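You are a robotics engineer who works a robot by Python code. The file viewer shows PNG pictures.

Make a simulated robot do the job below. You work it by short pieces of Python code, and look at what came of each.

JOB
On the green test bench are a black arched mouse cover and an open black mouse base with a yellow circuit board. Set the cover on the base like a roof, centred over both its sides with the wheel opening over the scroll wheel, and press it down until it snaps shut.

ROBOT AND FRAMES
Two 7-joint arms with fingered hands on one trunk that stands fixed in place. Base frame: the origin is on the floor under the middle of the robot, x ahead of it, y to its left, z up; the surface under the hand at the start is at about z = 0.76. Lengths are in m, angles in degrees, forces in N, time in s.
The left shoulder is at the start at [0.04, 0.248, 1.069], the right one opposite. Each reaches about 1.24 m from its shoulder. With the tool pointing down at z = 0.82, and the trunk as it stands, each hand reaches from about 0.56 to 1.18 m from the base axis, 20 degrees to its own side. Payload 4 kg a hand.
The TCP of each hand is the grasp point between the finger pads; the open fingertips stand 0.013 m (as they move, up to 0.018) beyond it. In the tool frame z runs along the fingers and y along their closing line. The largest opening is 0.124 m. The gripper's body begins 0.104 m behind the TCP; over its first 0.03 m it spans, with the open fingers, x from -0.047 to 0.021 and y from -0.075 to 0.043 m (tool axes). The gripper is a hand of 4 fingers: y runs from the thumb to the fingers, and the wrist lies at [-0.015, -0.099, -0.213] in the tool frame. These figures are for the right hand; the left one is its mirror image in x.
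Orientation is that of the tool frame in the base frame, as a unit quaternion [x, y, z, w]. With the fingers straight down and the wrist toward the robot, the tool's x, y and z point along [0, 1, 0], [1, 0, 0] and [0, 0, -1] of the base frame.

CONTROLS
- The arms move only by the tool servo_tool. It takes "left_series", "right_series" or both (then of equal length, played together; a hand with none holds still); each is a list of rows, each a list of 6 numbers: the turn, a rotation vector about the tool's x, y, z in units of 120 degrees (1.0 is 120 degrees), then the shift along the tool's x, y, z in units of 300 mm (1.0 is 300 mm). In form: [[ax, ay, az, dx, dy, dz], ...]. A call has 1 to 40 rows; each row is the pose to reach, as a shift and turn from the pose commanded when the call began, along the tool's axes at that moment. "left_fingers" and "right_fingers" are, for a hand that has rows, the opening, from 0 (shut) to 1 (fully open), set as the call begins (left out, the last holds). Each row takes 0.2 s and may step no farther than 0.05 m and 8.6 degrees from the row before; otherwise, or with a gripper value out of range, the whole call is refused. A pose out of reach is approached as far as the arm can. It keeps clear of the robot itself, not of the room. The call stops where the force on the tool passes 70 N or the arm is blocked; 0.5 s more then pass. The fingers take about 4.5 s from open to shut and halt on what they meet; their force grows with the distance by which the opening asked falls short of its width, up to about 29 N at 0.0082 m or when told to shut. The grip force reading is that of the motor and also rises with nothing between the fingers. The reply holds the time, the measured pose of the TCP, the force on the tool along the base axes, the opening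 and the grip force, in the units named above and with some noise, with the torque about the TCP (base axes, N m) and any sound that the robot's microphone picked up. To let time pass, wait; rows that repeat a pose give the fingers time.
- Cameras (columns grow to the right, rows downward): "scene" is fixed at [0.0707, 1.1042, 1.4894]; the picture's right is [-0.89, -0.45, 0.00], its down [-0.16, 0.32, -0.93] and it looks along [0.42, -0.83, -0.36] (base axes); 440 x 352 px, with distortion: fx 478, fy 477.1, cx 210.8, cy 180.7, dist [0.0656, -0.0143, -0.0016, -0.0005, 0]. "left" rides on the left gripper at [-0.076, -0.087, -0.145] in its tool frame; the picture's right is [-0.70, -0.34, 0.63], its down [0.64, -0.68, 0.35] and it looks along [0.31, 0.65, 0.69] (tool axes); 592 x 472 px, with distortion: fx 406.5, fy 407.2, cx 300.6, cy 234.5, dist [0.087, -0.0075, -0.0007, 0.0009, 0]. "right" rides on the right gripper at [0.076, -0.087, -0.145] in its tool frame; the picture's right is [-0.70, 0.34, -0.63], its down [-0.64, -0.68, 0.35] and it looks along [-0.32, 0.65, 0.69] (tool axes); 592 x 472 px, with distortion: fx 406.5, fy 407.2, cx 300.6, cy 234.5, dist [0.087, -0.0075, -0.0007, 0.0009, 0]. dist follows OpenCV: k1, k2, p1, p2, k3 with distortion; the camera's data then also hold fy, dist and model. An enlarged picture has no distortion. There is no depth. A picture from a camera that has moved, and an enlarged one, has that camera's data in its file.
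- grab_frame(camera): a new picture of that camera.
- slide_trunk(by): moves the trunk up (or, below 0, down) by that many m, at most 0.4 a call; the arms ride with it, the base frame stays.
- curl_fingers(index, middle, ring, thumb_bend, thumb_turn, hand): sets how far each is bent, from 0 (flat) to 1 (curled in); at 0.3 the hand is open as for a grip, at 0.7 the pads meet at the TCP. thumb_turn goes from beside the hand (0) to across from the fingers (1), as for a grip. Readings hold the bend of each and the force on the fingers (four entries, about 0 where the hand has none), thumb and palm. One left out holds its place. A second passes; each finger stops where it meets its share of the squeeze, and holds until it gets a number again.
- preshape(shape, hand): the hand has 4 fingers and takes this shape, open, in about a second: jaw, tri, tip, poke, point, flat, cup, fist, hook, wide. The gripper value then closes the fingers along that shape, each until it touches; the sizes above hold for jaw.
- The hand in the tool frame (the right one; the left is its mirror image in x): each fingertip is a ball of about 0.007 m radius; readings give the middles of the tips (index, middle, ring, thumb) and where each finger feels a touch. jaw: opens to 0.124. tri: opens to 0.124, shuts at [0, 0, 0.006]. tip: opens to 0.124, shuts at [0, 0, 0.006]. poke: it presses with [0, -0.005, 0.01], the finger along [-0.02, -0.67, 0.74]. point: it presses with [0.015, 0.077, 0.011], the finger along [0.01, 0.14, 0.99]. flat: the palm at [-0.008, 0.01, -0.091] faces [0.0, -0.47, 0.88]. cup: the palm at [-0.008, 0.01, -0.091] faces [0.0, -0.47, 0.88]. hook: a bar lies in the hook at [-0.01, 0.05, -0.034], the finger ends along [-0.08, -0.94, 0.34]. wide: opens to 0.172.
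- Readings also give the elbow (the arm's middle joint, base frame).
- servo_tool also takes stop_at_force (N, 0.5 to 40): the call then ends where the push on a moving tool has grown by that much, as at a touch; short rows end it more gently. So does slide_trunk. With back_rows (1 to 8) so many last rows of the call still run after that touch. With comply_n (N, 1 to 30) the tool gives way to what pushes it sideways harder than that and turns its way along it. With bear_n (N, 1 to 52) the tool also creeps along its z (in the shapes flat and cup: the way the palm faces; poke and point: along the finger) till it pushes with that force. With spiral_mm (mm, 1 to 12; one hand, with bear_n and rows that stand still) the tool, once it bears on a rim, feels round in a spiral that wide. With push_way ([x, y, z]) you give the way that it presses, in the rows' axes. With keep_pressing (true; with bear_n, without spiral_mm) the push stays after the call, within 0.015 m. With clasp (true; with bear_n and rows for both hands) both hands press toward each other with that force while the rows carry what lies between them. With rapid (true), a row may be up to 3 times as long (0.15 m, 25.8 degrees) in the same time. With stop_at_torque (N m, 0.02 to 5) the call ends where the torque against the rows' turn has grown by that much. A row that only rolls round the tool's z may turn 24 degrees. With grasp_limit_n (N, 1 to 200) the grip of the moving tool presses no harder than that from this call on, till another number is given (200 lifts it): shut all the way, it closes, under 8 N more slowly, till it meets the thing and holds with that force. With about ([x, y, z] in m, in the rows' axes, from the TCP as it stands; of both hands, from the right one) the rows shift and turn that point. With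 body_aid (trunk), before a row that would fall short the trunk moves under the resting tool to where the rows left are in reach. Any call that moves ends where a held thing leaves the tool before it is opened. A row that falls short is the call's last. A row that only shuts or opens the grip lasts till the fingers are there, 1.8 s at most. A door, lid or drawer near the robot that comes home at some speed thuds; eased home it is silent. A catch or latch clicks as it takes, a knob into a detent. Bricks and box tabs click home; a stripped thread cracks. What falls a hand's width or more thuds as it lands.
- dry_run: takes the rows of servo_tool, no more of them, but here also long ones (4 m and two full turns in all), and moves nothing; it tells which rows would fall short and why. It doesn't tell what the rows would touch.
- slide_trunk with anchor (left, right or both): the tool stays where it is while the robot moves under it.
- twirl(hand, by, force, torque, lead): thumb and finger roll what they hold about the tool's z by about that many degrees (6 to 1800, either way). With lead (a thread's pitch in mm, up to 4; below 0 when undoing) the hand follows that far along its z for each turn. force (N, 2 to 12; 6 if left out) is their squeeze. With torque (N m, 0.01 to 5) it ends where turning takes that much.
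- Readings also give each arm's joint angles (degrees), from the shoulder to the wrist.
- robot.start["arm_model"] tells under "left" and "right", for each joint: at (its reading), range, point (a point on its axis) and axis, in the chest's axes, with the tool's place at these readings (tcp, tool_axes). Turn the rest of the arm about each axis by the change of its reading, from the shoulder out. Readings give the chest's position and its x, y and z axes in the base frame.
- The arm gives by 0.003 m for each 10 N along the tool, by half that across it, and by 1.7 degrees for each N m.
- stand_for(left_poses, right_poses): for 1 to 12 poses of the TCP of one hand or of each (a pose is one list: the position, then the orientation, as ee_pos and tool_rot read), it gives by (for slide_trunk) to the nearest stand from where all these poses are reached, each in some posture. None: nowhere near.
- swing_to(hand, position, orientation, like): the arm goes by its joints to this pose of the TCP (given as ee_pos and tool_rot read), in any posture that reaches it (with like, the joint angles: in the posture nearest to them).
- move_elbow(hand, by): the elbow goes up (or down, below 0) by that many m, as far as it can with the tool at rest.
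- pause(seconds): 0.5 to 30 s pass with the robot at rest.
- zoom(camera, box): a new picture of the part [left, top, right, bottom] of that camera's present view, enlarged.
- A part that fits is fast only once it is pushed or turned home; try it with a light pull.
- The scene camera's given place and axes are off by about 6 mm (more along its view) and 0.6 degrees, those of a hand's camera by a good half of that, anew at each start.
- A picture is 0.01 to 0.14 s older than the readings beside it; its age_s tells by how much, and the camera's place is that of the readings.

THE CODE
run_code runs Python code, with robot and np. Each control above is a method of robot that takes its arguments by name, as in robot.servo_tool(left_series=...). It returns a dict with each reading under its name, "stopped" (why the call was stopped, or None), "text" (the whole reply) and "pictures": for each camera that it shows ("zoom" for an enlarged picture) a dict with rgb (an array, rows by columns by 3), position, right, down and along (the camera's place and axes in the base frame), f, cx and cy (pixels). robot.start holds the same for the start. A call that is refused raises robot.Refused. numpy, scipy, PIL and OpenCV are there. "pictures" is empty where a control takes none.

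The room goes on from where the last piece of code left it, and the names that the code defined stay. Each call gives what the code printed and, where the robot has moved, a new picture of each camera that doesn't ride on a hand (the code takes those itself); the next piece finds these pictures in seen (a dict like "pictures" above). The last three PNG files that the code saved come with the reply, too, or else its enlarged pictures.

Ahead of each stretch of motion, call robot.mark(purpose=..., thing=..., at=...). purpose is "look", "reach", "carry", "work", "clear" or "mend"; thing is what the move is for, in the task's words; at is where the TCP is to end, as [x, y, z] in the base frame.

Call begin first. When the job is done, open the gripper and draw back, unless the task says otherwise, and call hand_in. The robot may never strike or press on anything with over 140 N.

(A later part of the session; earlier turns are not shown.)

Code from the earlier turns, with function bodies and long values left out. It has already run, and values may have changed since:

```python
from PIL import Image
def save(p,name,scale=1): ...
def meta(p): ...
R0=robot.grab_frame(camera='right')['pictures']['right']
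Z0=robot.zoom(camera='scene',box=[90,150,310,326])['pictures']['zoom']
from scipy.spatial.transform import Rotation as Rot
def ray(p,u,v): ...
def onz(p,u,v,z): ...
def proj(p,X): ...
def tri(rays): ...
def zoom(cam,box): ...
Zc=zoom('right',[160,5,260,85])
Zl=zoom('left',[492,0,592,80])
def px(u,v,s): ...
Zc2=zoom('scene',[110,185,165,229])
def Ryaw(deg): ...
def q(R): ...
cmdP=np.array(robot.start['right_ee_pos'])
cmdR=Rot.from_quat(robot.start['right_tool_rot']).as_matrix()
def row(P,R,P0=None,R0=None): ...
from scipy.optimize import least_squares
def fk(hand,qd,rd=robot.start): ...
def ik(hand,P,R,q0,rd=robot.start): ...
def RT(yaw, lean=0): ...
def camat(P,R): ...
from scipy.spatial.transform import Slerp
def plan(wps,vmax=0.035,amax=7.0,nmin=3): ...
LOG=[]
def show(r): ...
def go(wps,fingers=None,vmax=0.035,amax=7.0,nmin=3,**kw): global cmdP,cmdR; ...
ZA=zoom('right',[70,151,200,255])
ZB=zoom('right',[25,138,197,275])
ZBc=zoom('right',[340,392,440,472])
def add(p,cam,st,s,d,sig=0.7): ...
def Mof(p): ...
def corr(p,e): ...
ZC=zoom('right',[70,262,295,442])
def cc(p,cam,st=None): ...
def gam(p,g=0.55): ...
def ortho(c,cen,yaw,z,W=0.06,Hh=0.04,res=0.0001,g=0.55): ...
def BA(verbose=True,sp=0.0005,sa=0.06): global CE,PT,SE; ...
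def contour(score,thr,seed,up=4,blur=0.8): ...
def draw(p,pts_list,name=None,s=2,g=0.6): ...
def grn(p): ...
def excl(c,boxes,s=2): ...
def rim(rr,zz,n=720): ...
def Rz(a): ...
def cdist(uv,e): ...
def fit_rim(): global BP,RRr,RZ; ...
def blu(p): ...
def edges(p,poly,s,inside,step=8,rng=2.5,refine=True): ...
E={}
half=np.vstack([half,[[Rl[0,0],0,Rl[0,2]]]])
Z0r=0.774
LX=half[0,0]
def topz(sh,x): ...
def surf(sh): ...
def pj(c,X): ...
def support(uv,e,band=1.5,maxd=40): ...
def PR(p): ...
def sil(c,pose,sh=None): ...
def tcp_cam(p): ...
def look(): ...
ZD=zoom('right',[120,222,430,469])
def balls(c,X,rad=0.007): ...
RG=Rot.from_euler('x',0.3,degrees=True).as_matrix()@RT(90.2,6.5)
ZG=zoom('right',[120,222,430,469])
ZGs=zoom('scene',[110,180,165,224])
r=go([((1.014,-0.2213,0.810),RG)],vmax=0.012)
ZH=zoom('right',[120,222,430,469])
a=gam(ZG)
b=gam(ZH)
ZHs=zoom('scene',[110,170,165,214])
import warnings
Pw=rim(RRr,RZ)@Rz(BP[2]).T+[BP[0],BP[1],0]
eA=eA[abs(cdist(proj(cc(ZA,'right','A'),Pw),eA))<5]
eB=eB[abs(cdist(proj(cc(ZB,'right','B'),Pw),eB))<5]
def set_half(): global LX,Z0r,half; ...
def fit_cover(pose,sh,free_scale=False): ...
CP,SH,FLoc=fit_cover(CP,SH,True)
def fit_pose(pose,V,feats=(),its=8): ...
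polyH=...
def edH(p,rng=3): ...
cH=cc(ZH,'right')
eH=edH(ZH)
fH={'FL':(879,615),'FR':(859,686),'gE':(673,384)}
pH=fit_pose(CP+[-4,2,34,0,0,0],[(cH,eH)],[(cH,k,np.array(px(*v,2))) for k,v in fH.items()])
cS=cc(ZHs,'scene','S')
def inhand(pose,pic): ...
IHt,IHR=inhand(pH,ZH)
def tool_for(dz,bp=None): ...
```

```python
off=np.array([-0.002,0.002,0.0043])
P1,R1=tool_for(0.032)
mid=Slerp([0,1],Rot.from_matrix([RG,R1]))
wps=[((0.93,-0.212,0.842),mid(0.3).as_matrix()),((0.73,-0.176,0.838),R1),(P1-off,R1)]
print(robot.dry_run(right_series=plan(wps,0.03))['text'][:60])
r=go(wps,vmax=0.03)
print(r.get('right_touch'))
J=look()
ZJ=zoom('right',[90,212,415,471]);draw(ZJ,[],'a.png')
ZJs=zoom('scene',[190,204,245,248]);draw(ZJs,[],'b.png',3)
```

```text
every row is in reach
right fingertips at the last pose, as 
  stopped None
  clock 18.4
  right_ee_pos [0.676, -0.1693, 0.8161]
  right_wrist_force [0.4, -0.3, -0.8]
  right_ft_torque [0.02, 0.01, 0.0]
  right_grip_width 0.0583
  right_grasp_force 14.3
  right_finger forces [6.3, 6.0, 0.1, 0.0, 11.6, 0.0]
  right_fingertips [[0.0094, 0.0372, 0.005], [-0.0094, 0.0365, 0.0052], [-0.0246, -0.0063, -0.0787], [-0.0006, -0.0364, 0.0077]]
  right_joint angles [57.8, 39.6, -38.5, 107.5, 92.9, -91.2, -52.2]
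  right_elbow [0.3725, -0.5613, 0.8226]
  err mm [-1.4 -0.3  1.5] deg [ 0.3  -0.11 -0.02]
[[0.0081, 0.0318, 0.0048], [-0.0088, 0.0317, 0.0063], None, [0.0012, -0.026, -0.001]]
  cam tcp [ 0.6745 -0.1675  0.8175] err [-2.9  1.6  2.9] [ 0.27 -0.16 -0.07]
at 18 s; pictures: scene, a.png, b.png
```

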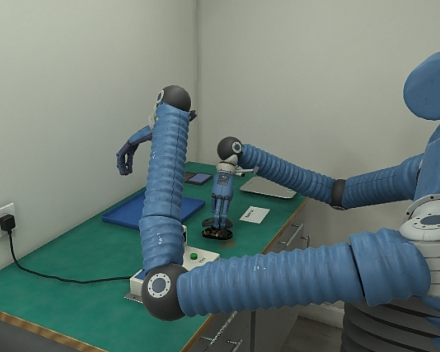

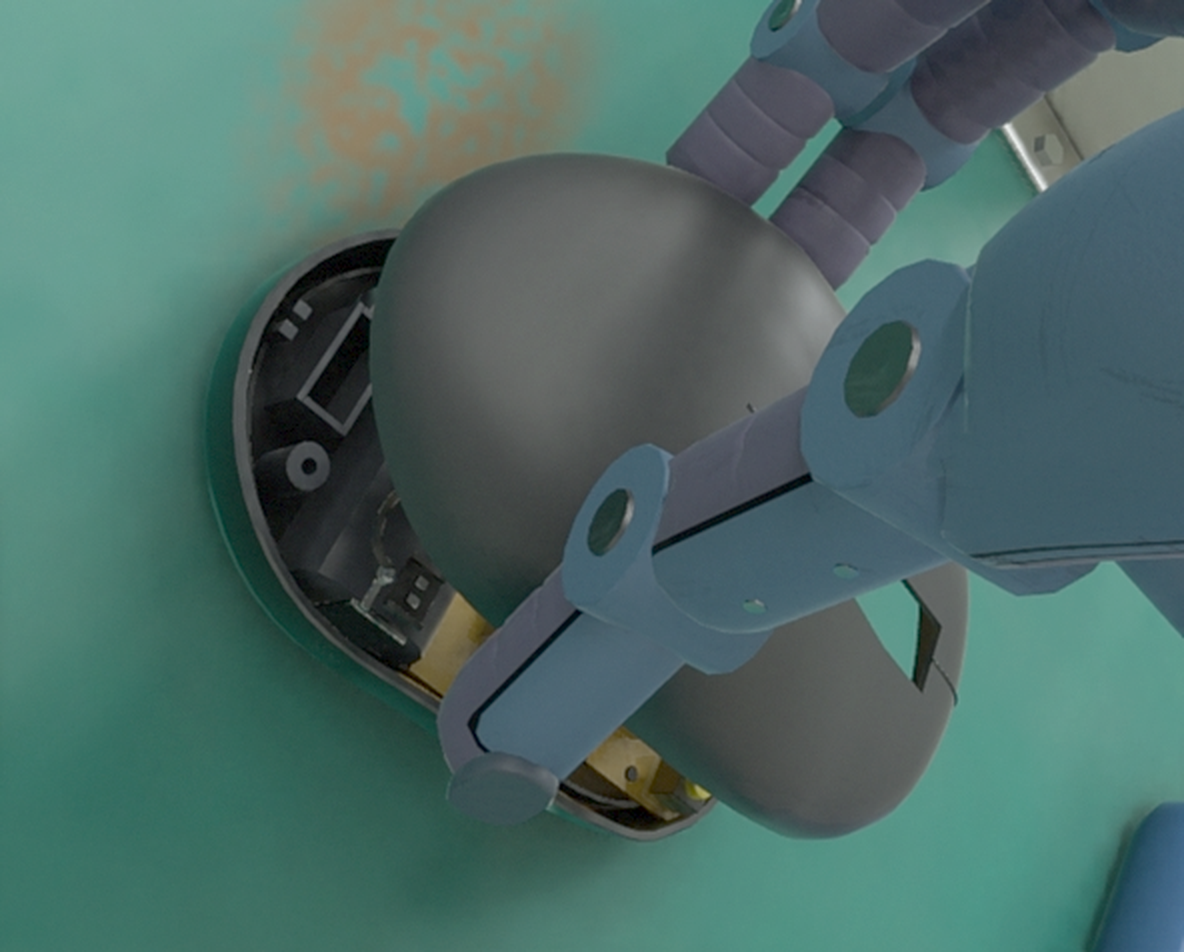

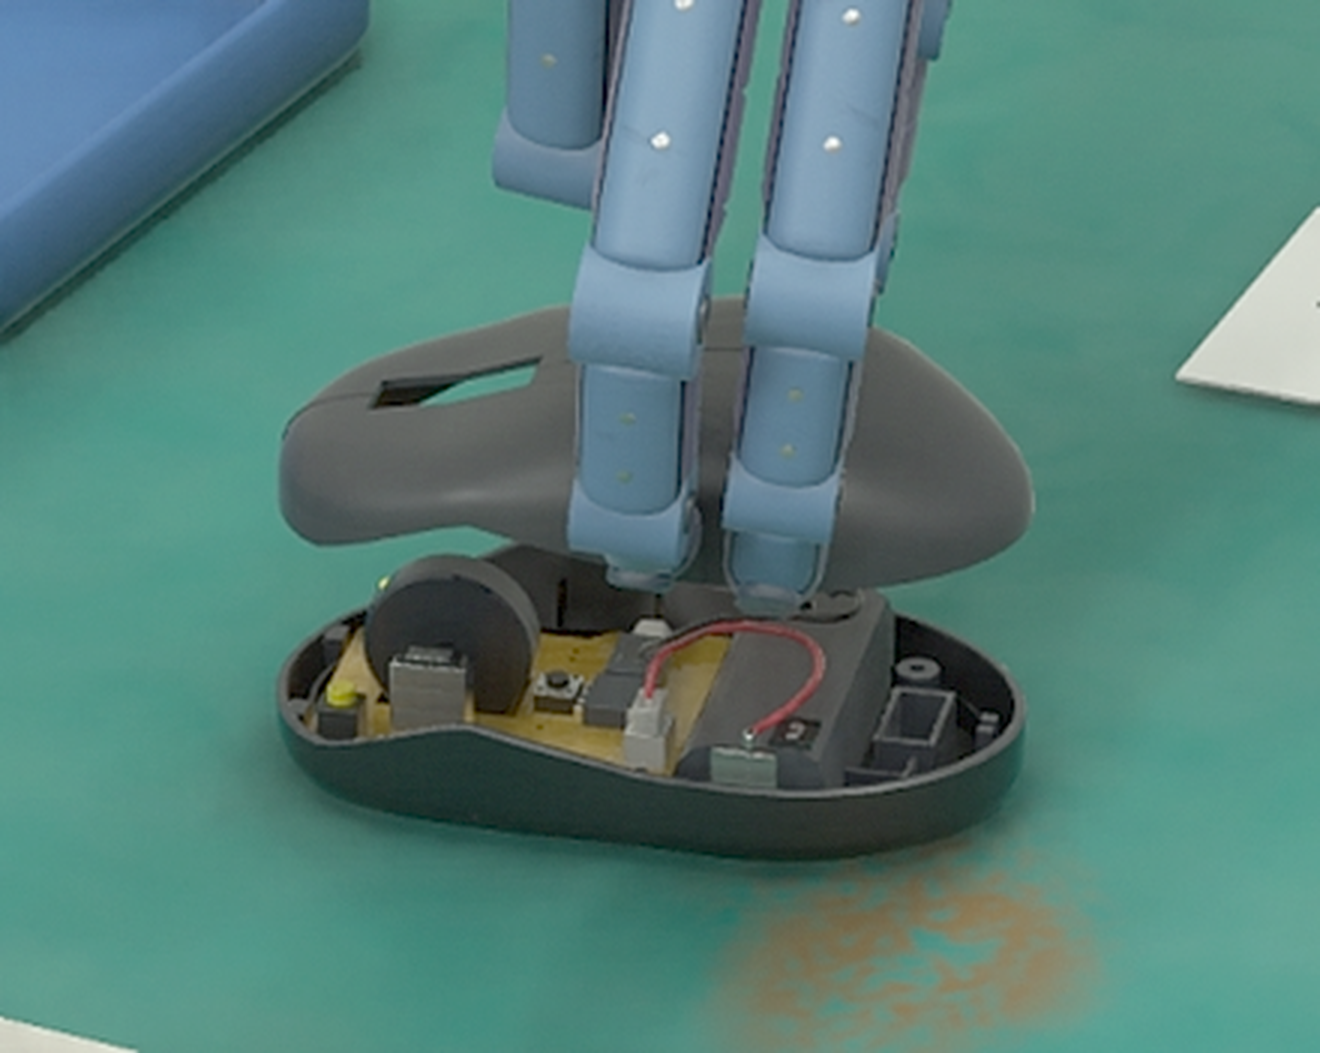

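```python
print('bench edge',onz(R0,*px(0,655,1.5),0.765),onz(R0,*px(110,705,1.5),0.765),onz(Z0,*px(870,170,2),0.765))
def conv(e,p_from,p_to):
    e=np.array(e,float).copy();e[...,0]=(e[...,0]-p_from['cx'])/p_from['f']*p_to['f']+p_to['cx'];e[...,1]=(e[...,1]-p_from['cy'])/p_from['f']*p_to['f']+p_to['cy'];return e
def polyconv(poly,pf,pt,s=2): return [tuple((conv(px(u,v,s),pf,pt)+.5)*s-.5) for u,v in poly]
polyJ=[polyconv(q_,ZH,ZJ) for q_ in polyH]
eJ=np.vstack([edges(ZJ,q_,2,(650,500),step=6,rng=2.5) for q_ in polyJ])
fJ={'FL':(942,626),'FR':(922,694),'gE':(748,404)}
bJ=dict(post=(309,465),rcL=(302,310),rcR=(287,329),sR=(386,575),pR1=(422,583),pR2=(414,600),dot=(631,773))
rimJ=np.vstack([edges(ZJ,[(392,229),(350,236),(300,262),(262,305),(238,365),(233,430),(246,505),(280,575),(325,632),(380,675),(430,706)],2,(500,500),rng=1.5),edges(ZJ,[(562,806),(600,829),(645,840),(690,826),(714,806)],2,(640,700),step=5,rng=1.5)])
def cam_from_base(p,feat,rime,sp=0.0015,sa=0.4):
    Pw=rim(RRr,RZ)@Rz(BP[2]).T+[BP[0],BP[1],0];sc=np.array([sp]*3+[np.radians(sa)]*3)
    def f(x):
        c=corr(p,CE['right']+x*sc);o=[x,cdist(pj(c,Pw),rime[:,:2])/0.7]
        o+=[(pj(c,PT[k])-px(*v,2))/0.5 for k,v in feat.items()]
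        return np.concatenate(o)
    s=least_squares(f,np.zeros(6),loss='soft_l1');print('cam corr',(s.x[:3]*sp*1e3).round(2),(s.x[3:]*sa).round(2),'rms',np.sqrt(np.mean(s.fun**2)).round(2))
    return corr(p,CE['right']+s.x*sc)
cJ=cam_from_base(ZJ,bJ,rimJ)
cS=cc(ZJs,'scene','S')
eJs=np.vstack([edges(ZJs,[(562,306),(500,320),(430,342),(370,364),(320,392),(290,422),(279,470),(283,515),(305,540),(340,545),(400,536),(465,526),(510,538),(560,552)],3,(500,450),step=4,rng=1.5),edges(ZJs,[(880,329),(920,354),(965,394),(1005,440),(1030,490),(1027,525),(990,558),(940,576),(890,585)],3,(800,450),step=4,rng=1.5)])
fS={'FL':(368,409),'FR':(384,381),'RR':(543,357),'RL':(532,385)}
p0=[BP[0]*1e3,BP[1]*1e3,Z0r*1e3+31,BP[2],0,0]
def rel(p):
    d=Rz(BP[2]).T@(np.array(p[:3])-np.array([BP[0],BP[1],Z0r])*1e3);print('   along,left,up mm',d.round(2),'yaw,pitch,roll',np.round([p[3]-BP[2],p[4],p[5]],2))
FJ=[(cJ,k,np.array(px(*v,2))) for k,v in fJ.items()];FS=[(cS,k,np.array(px(*v,3))) for k,v in fS.items()]
pa=fit_pose(p0,[(cJ,eJ)],FJ);rel(pa)
pJ=fit_pose(p0,[(cJ,eJ),(cS,eJs)],FJ+FS);rel(pJ)
Pw=rim(RRr,RZ)@Rz(BP[2]).T+[BP[0],BP[1],0]
draw(ZJ,[(sil(cJ,pJ),'red'),(eJ[:,:2],'yellow'),(pj(cJ,Pw[::3]),'cyan'),(rimJ[:,:2],'yellow')],'a.png');draw(ZJs,[(sil(cS,pJ),'red'),(eJs[:,:2],'yellow'),(pj(cS,Pw[::3]),'cyan')],'b.png',3)
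```

```text
bench edge [ 0.51560688 -0.33850303  0.765     ] [ 0.51749388 -0.3992703   0.765     ] [ 0.51753335 -0.64301208  0.765     ]
cam corr [-0.   -0.59  0.35] [-0.03  0.19  0.1 ] rms 0.74
pose [688.64, -161.47, 805.3, 13.62, -0.21, 1.31] rms 0.89 sd [0.11 0.21 0.26 0.2  0.21 0.29]
   along,left,up mm [-0.82  0.8  30.53] yaw,pitch,roll [-0.71 -0.21  1.31]
pose [688.82, -161.22, 804.93, 13.6, -0.23, 1.34] rms 1.24 sd [0.05 0.06 0.07 0.11 0.1  0.15]
   along,left,up mm [-0.58  1.   30.16] yaw,pitch,roll [-0.74 -0.23  1.34]
at 18 s; pictures: a.png, b.png
```

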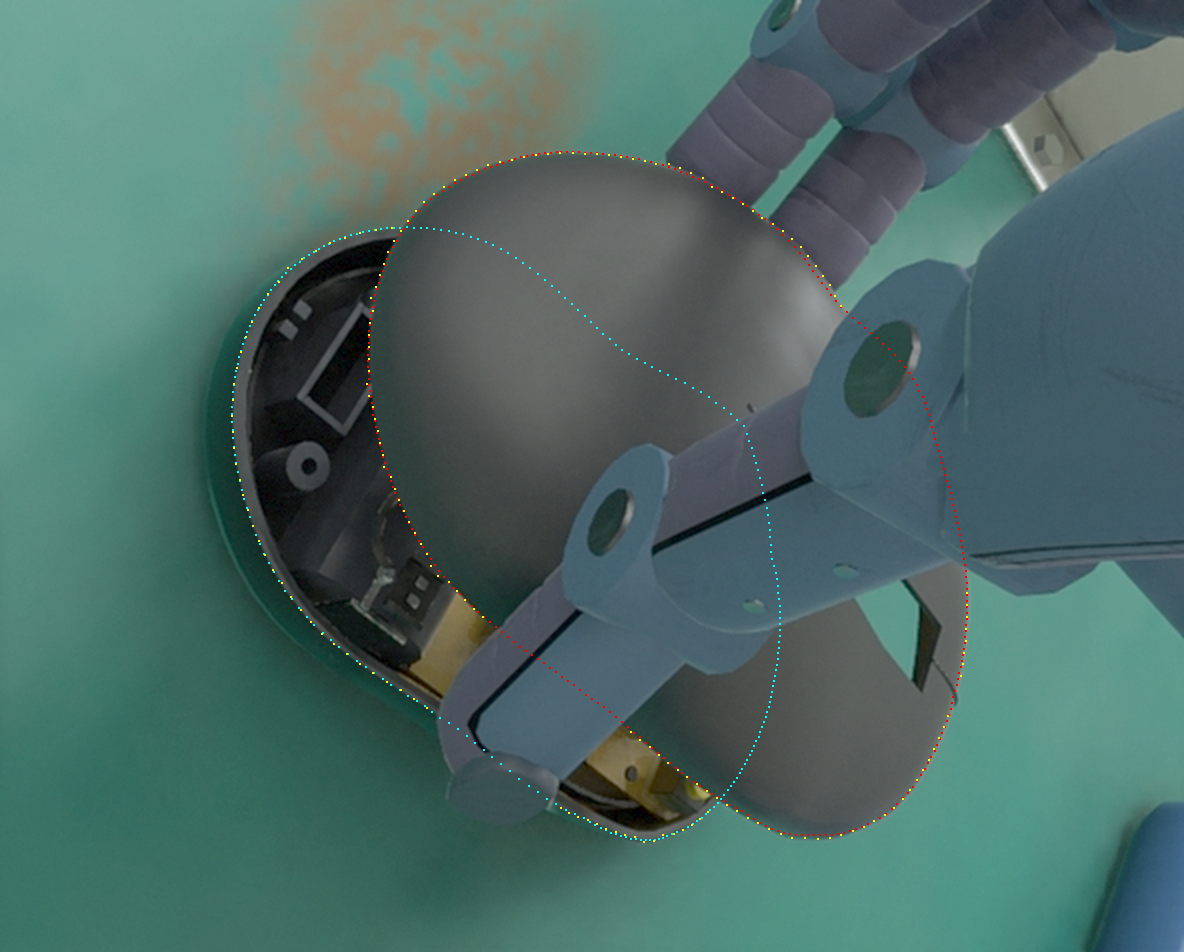

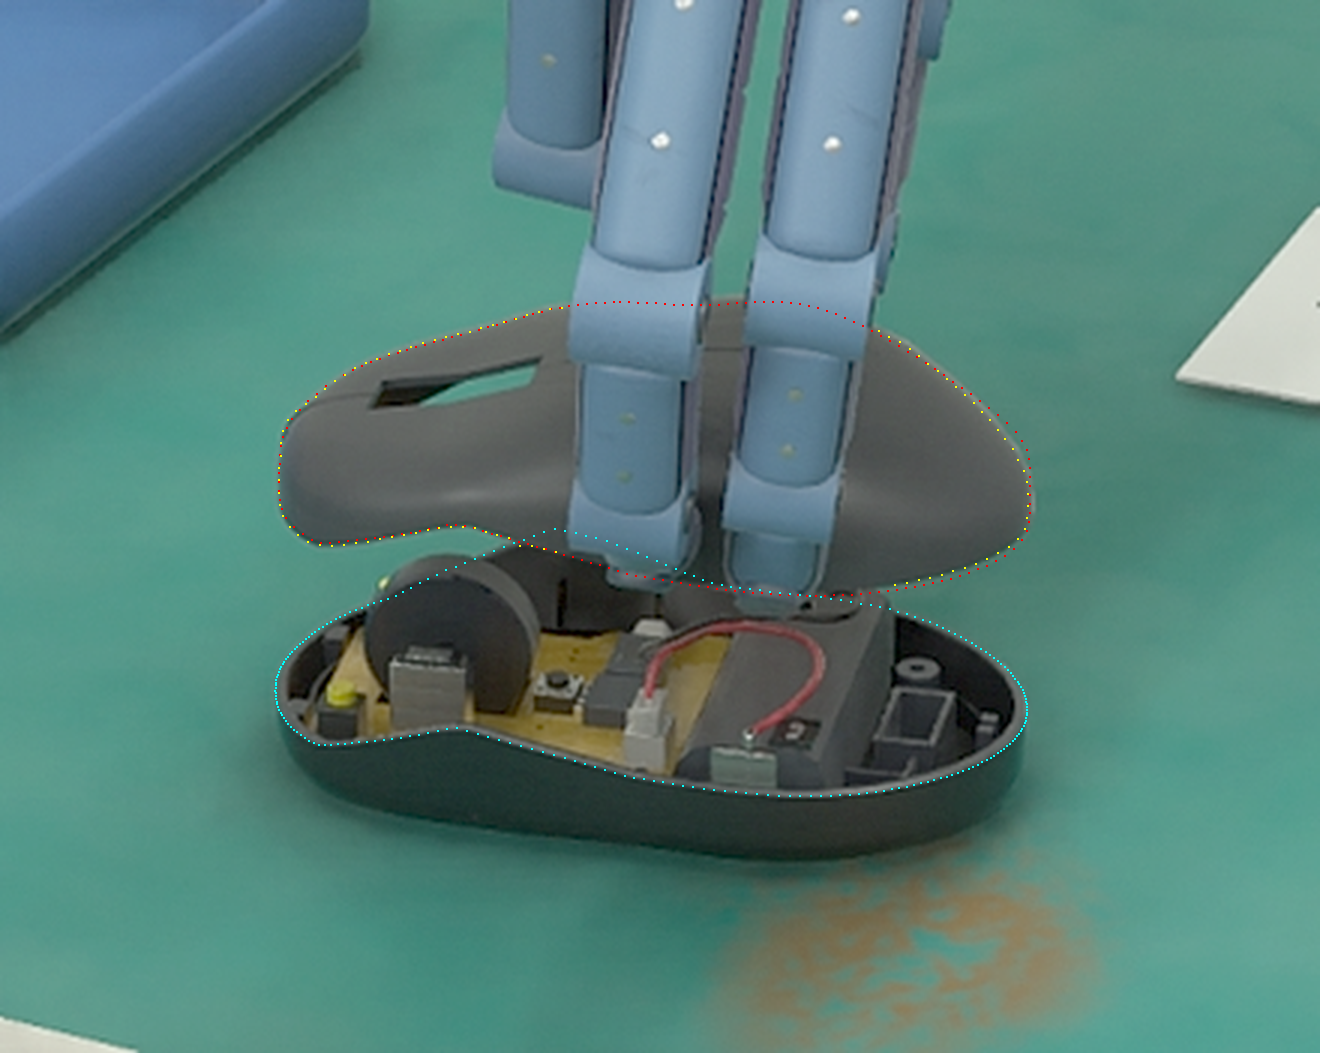

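```python
def corrected(pose,pic,dz,k=1.0):
    """commanded pose that brings the cover from the measured pose to dz over its seat"""
    t,Rc=PR(pose);P,_=tcp_cam(pic);dR=Rot.from_rotvec(k*Rot.from_matrix(Rz(BP[2])@Rc.T).as_rotvec()).as_matrix()
    Pn=np.array([BP[0],BP[1],Z0r+dz])+dR@(P-t)
    return cmdP+(Pn-P),dR@cmdR
w=corrected(pJ,ZJ,0.008,0.8);print((w[0]-cmdP)*1e3)
r=go([w],vmax=0.007)
K=look()
ZK=zoom('right',[90,212,415,471]);draw(ZK,[],'a.png')
ZKs=zoom('scene',[190,204,245,248]);draw(ZKs,[],'b.png',3)
```

```text
[  0.85252263  -0.72947402 -22.05954807]
  stopped None
  clock 19.6
  right_ee_pos [0.6786, -0.169, 0.7937]
  right_wrist_force [-0.8, 0.4, -0.4]
  right_ft_torque [0.0, -0.02, 0.02]
  right_grip_width 0.0585
  right_grasp_force 14.0
  right_finger forces [6.4, 5.5, 0.0, 0.0, 10.9, 0.0]
  right_fingertips [[0.0094, 0.0372, 0.005], [-0.0085, 0.0375, 0.0053], [-0.0246, -0.0063, -0.0787], [-0.0006, -0.0364, 0.0077]]
  right_joint angles [57.0, 39.5, -39.6, 106.8, 91.5, -91.1, -53.6]
  right_elbow [0.3732, -0.5615, 0.8166]
  err mm [0.4 0.7 1.1] deg [ 0.06  0.14 -0.1 ]
  cam tcp [ 0.6764 -0.1684  0.7966] err [-1.8  1.3  4. ] [ 0.09  0.05 -0.16]
at 20 s; pictures: scene, a.png, b.png
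```

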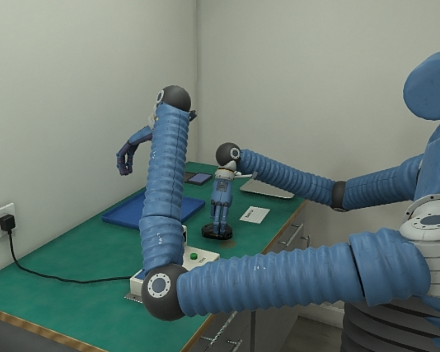

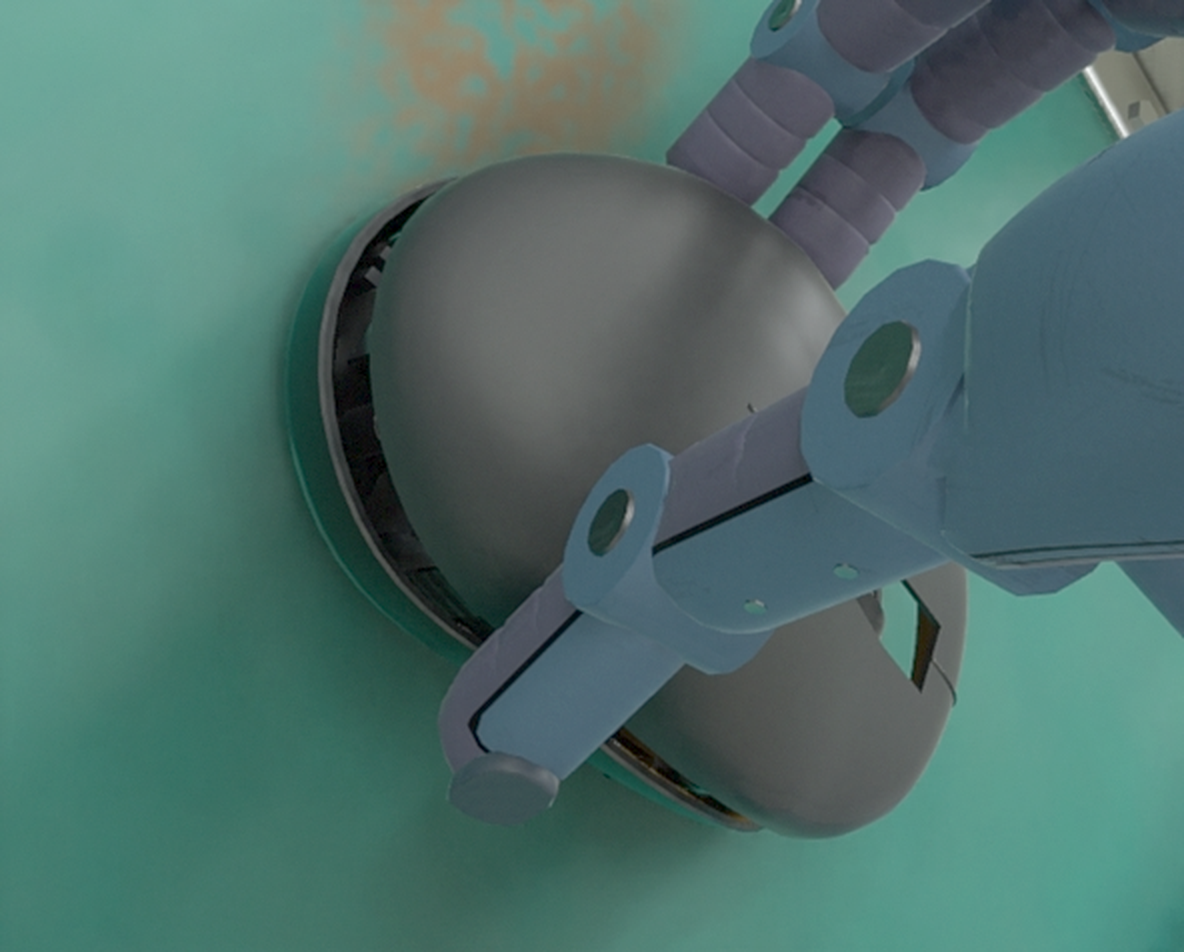

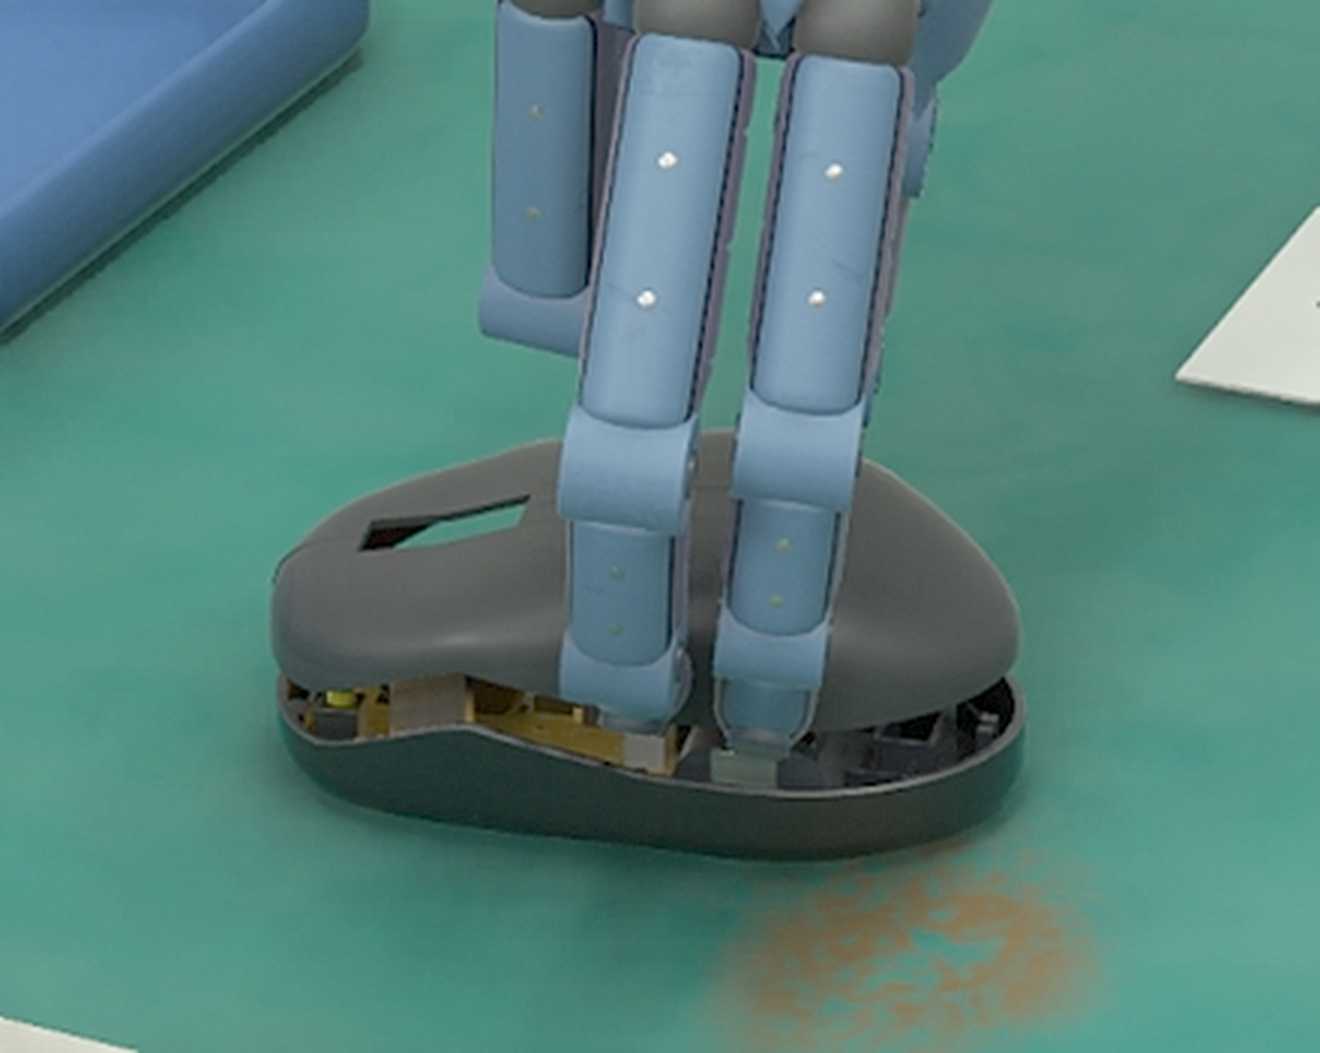

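```python
eK=np.vstack([edges(ZK,q_,2,(650,500),step=6,rng=2.5) for q_ in polyJ])
print('shift in hand',np.median(np.sum((eK-eJ)[:,:2]*eJ[:,2:],1)),np.std(np.sum((eK-eJ)[:,:2]*eJ[:,2:],1)))
rimK=np.vstack([edges(ZK,[(445,178),(415,188),(380,211),(345,254),(324,310),(318,370),(325,445),(347,515),(385,575),(430,620),(468,648)],2,(600,500),rng=1.5,step=6),edges(ZK,[(606,750),(650,782),(700,812),(745,831)],2,(740,700),step=5,rng=1.5)])
draw(ZK,[(rimK[:,:2],'yellow')],'a.png')
# use the correction found at the last stop as the prior
ceJ=np.r_[Mof(ZJ).T@(cJ['position']-ZJ['position']),Rot.from_matrix(Mof(ZJ).T@Mof(cJ)).as_rotvec()]
CE0=CE['right'].copy();CE['right']=ceJ
cK=cam_from_base(ZK,{},rimK,sp=0.0007,sa=0.2)
cS=cc(ZKs,'scene','S')
eKs=np.vstack([edges(ZKs,[(555,440),(500,454),(430,478),(360,501),(310,532),(281,565),(272,610),(275,655),(297,682),(335,686),(400,679),(455,671),(505,683),(550,695)],3,(500,600),step=4,rng=1.2),edges(ZKs,[(870,459),(910,484),(955,525),(995,572),(1019,625),(1014,662),(980,693),(930,714),(880,725),(830,731)],3,(800,600),step=4,rng=1.2)])
fKs={'FL':(357,550),'FR':(372,521),'RR':(531,494),'RL':(520,524)}
fK={'FL':(941,626),'FR':(921,694),'gE':(748,404)}
FJ=[(cK,k,np.array(px(*v,2))) for k,v in fK.items()];FS=[(cS,k,np.array(px(*v,3))) for k,v in fKs.items()]
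p0=[BP[0]*1e3,BP[1]*1e3,Z0r*1e3+9,BP[2],0,0]
pa=fit_pose(p0,[(cK,eK)],FJ);rel(pa)
pK=fit_pose(p0,[(cK,eK),(cS,eKs)],FJ+FS);rel(pK)
draw(ZK,[(sil(cK,pK),'red'),(eK[:,:2],'yellow'),(pj(cK,Pw[::3]),'cyan'),(rimK[:,:2],'yellow')],'a.png');draw(ZKs,[(sil(cS,pK),'red'),(eKs[:,:2],'yellow'),(pj(cS,Pw[::3]),'cyan')],'b.png',3)
```

```text
shift in hand 0.0 0.7155418466955552
cam corr [0.06 0.39 1.7 ] [-0.    0.05  0.95] rms 0.98
pose [690.72, -161.6, 782.35, 13.48, 0.83, 0.74] rms 0.97 sd [0.11 0.2  0.25 0.19 0.2  0.28]
   along,left,up mm [1.17 0.16 7.58] yaw,pitch,roll [-0.86  0.83  0.74]
pose [690.5, -162.3, 783.3, 13.92, 1.23, -0.04] rms 1.45 sd [0.05 0.06 0.06 0.1  0.09 0.16]
   along,left,up mm [ 0.78 -0.47  8.53] yaw,pitch,roll [-0.42  1.23 -0.04]
at 20 s; pictures: a.png, b.png
```

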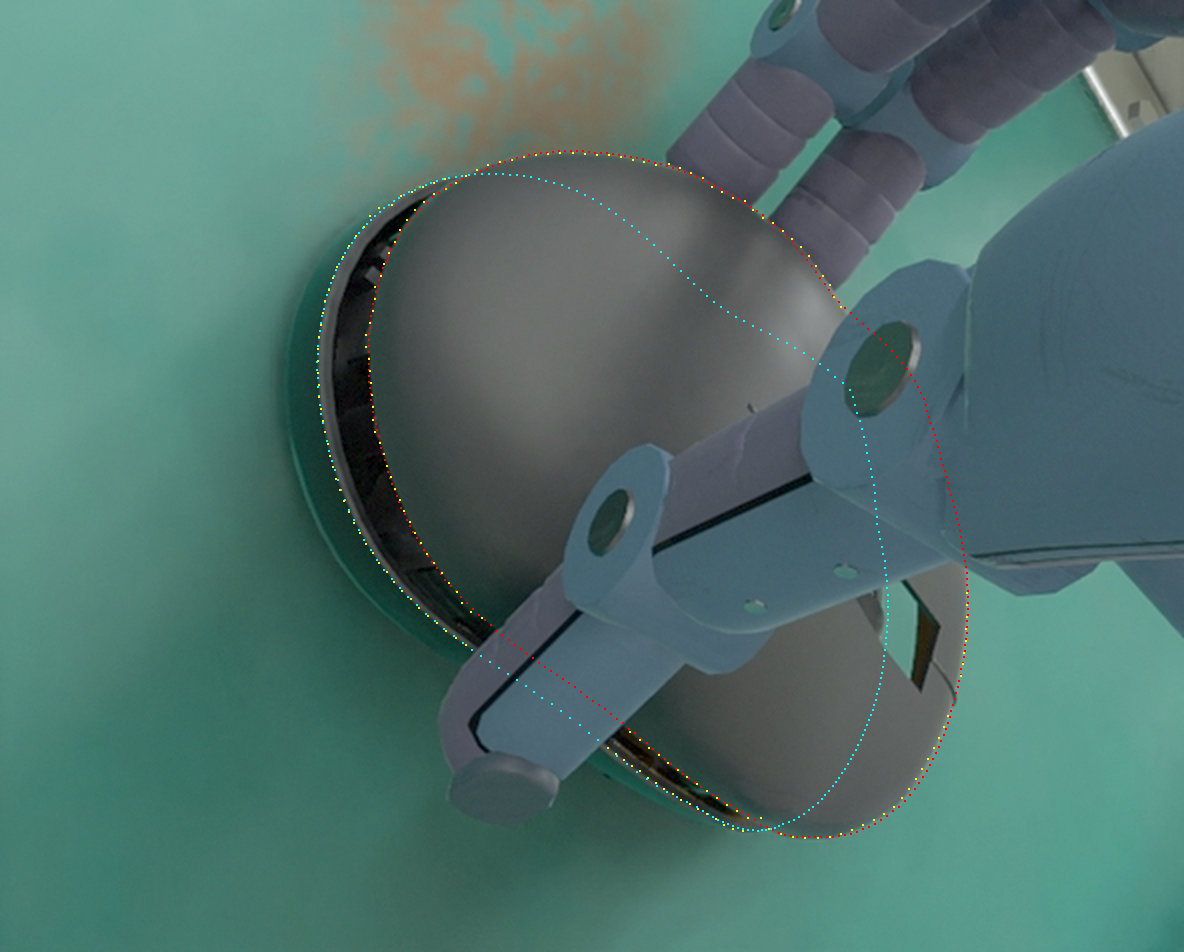

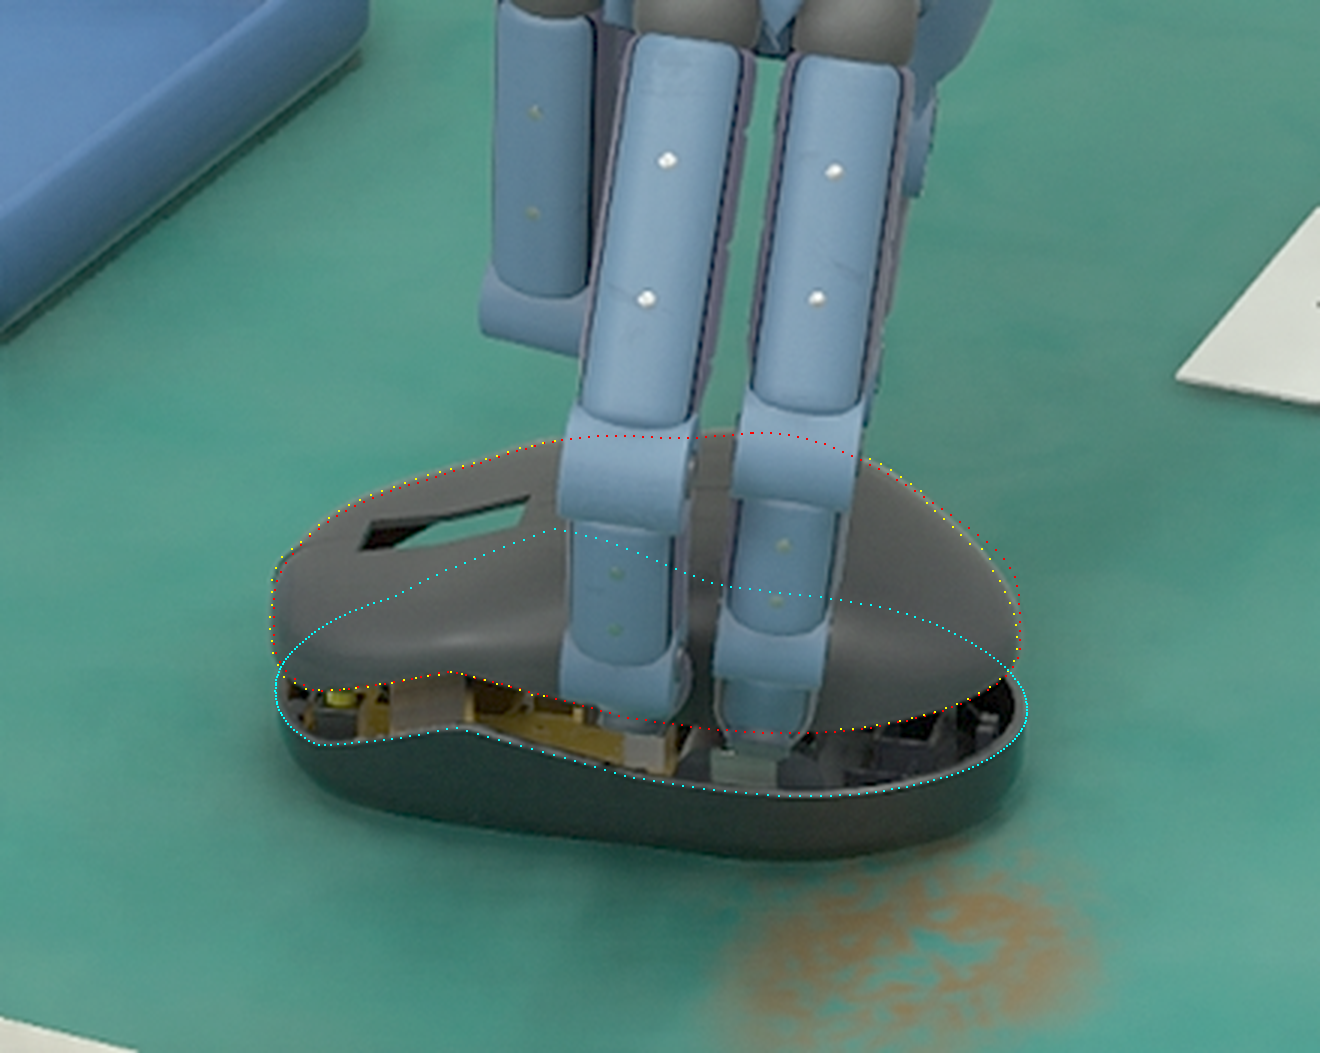

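```python
def inbox(e,boxes,s):
    k=np.zeros(len(e),bool);cs=(e[:,:2]+.5)*s-.5
    for l,t,r_,b in boxes: k|=((cs[:,0]>=l)&(cs[:,0]<=r_)&(cs[:,1]>=t)&(cs[:,1]<=b))
    return e[k]
def joint(pic,ecov,erim,fc,fb,cS,eS_,fS_,p0,sp=0.0012,sa=0.3):
    Rl=rim(RRr,RZ);Pw=Rl@Rz(BP[2]).T+[BP[0],BP[1],0];sc=np.array([sp]*3+[np.radians(sa)]*3)
    def f(x):
        c=corr(pic,CE0+x[6:12]*sc);t,R=PR(x);Cw=((Rl-[0,0,Z0r])*[SH[13],SH[14],1])@R.T+t
        o=[x[6:12]*3,cdist(pj(c,Pw),erim[:,:2]),cdist(pj(c,Cw),ecov[:,:2]),cdist(pj(cS,Cw),eS_[:,:2])*1.5]
        o+=[(pj(c,PT[k])-px(*v,2))*2 for k,v in fb.items()]
        o+=[(pj(c,R@FLoc[k]+t)-px(*v,2))*2 for k,v in fc.items()]+[(pj(cS,R@FLoc[k]+t)-px(*v,3))*1.5 for k,v in fS_.items()]
        return np.concatenate(o)
    s=least_squares(f,np.r_[p0,np.zeros(6)],loss='soft_l1',f_scale=2);print('rms',np.sqrt(np.mean(s.fun**2)).round(2),'cam',(s.x[6:9]*sp*1e3).round(2),(s.x[9:]*sa).round(2));rel(s.x);return s.x[:6]
bx=[(300,330,520,640),(600,700,790,850)]
a=joint(ZJ,inbox(eJ,bx,2),rimJ,fJ,bJ,cc(ZJs,'scene','S'),inbox(eJs,[(295,520,570,570),(880,530,1025,600)],3),fS,pJ)
pK2=joint(ZK,inbox(eJ,bx,2),rimK,fK,{'rcR':(373,274)},cS,inbox(eKs,[(290,665,570,710),(820,670,1010,750)],3),fKs,pK)
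```

```text
rms 0.79 cam [ 0.52 -0.33  0.45] [0.03 0.04 0.11]
   along,left,up mm [-0.78  0.64 30.49] yaw,pitch,roll [-0.3   0.42  0.73]
rms 0.89 cam [ 0.69 -0.14  1.05] [0.06 0.04 0.47]
   along,left,up mm [ 0.82 -0.64  8.82] yaw,pitch,roll [-0.01  1.13 -0.65]
at 20 s; pictures: none, as the robot has not moved
```

```python
pm=(pK+pK2)/2
w1=corrected(pm,ZK,0.005,0.7);d=w1[0]-cmdP;d[:2]*=0.8;w1=(cmdP+d,w1[1]);print(d*1e3)
w2=(w1[0]-[0,0,0.0065],w1[1])
r=go([w1,w2],vmax=0.002,stop_at_force=4)
print(r['text'][:200]);print([k for k in r if 'sound' in k],r.get('right_touch'))
M=look()
ZM=zoom('right',[90,212,415,471]);draw(ZM,[],'a.png')
ZMs=zoom('scene',[190,204,245,248]);draw(ZMs,[],'b.png',3)
```

```text
[-0.85410814  0.1619556  -3.90600358]
  stopped None
  clock 21.2
  right_ee_pos [0.6751, -0.1677, 0.7867]
  right_wrist_force [0.5, 0.4, 3.6]
  right_ft_torque [-0.02, -0.01, 0.05]
  right_grip_width 0.0584
  right_grasp_force 14.4
  right_finger forces [6.0, 6.3, 0.0, 0.0, 11.9, 0.0]
  right_fingertips [[0.0078, 0.0365, 0.0052], [-0.0095, 0.0377, 0.0051], [-0.0246, -0.0063, -0.0787], [0.0003, -0.0366, 0.0059]]
  right_joint angles [56.0, 39.8, -39.6, 107.4, 90.7, -90.0, -54.3]
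  right_elbow [0.3669, -0.5653, 0.8107]
  err mm [-2.3  1.9  4.5] deg [-0.02 -0.   -0.22]
clock: 21.2
left_ee_pos: [0.7941, 0.0633, 1.036]
left_tool_rot: [0.707, 0.707, 0.0, -0.001]
left_wrist_force: [-0.3, -0.1, 0.4]
left_ft_torque: [-0.01, 0.03, -0.03]
left_grip_width: 0.1235
left_grasp_
[] [[0.0079, 0.032, 0.0048], [-0.0091, 0.0317, 0.006], None, [0.0013, -0.0252, -0.0015]]
  cam tcp [ 0.6744 -0.168   0.7881] err [-3.   1.6  6. ] [-0.23 -0.07 -0.28]
at 21 s; pictures: scene, a.png, b.png
```

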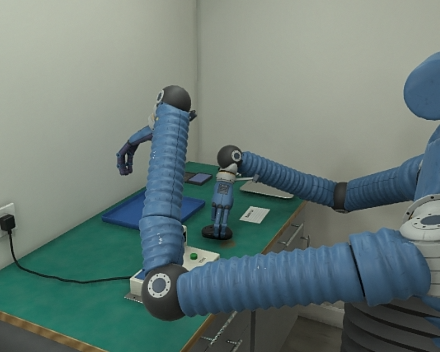

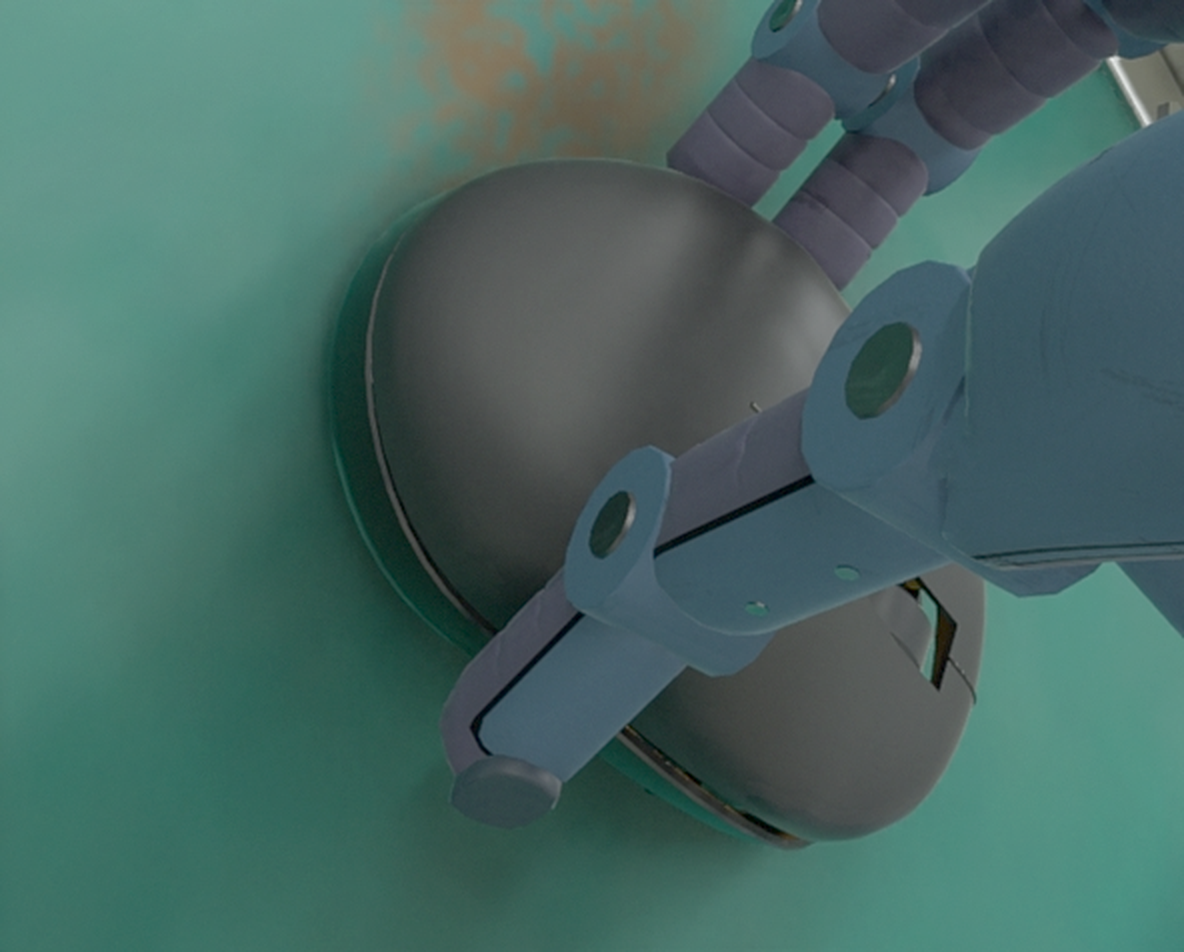

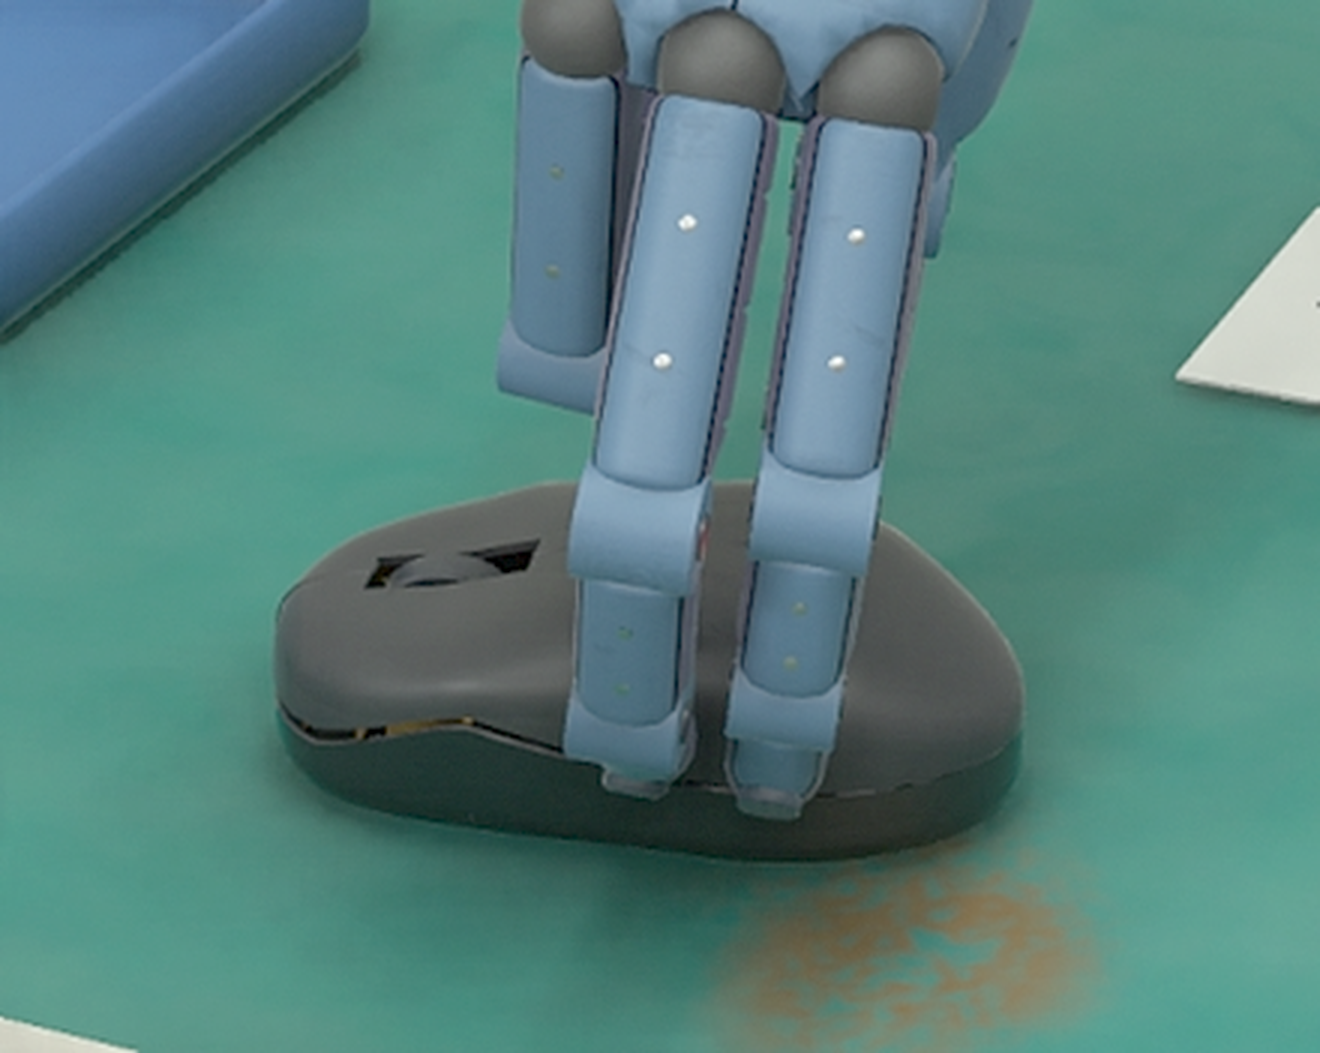

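```python
print(r['text'][-900:])
eM=np.vstack([edges(ZM,[(405,236),(386,275),(373,335),(374,395),(388,465),(415,530),(452,586),(492,625)],2,(650,500),step=6,rng=1.0),edges(ZM,[(634,727),(680,765),(735,806),(790,833),(825,841)],2,(750,700),step=6,rng=1.2)])
rimM=np.vstack([edges(ZM,[(400,238),(380,275),(367,335),(367,400),(382,475),(410,543),(447,598),(486,634)],2,(650,500),step=6,rng=1.0),edges(ZM,[(622,740),(670,780),(725,820),(770,844),(795,850)],2,(750,700),step=6,rng=1.2)])
eMs=np.vstack([edges(ZMs,[(290,715),(320,728),(360,729),(410,721),(462,716),(510,731),(555,746)],3,(500,600),step=4,rng=1.0),edges(ZMs,[(830,793),(880,789),(930,781),(975,764)],3,(800,600),step=4,refine=False)])
fM={'FL':(958,623),'FR':(938,692),'gE':(753,403)};fMs={'FL':(365,589),'FR':(380,559),'RR':(541,540),'RL':(529,569)}
pM=joint(ZM,inbox(eM,bx,2),rimM,fM,{},cc(ZMs,'scene','S'),eMs,fMs,[BP[0]*1e3,BP[1]*1e3,Z0r*1e3+1,BP[2],-1.5,0])
Z1=zoom('right',[300,350,380,414]);draw(Z1,[],'a.png',1.5)
Z2=zoom('right',[170,260,270,400]);draw(Z2,[],'b.png',2)
```

```text
61, 0.9349]
right_ee_pos: [0.6751, -0.1677, 0.7867]
right_tool_rot: [-0.136, 0.989, 0.005, 0.054]
right_wrist_force: [0.5, 0.4, 3.6]
right_ft_torque: [-0.02, -0.01, 0.05]
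right_grip_width: 0.0584
right_grasp_force: 14.4
right_shape: tri
right_bend: [0.51, 0.51, 1.0, 0.51, 1.0]
right_finger forces: [6.0, 6.3, 0.0, 0.0, 11.9, 0.0]
right_fingertips: [[0.0078, 0.0365, 0.0052], [-0.0095, 0.0377, 0.0051], [-0.0246, -0.0063, -0.0787], [0.0003, -0.0366, 0.0059]]
right_touch: [[0.0079, 0.032, 0.0048], [-0.0091, 0.0317, 0.006], -, [0.0013, -0.0252, -0.0015]]
right_joint angles: [56.0, 39.8, -39.6, 107.4, 90.7, -90.0, -54.3]
right_elbow: [0.3669, -0.5653, 0.8107]
right joints allow a turn about the tool's z of: [140.0, -130.0]
trunk travel left (down, up): [-0.232, 0.246]
chest position: [0.0063, -0.0022, 1.0737]
chest axes: [[0.9887, 0.0002, -0.1499], [0.0, 1.0, 0.0012], [0.1499, -0.0012, 0.9887]]
rms 0.93 cam [ 0.32 -0.19  1.43] [ 0.13  0.02 -0.06]
   along,left,up mm [-0.11  0.88  1.64] yaw,pitch,roll [ 0.76 -2.06 -0.05]
at 21 s; pictures: a.png, b.png
```

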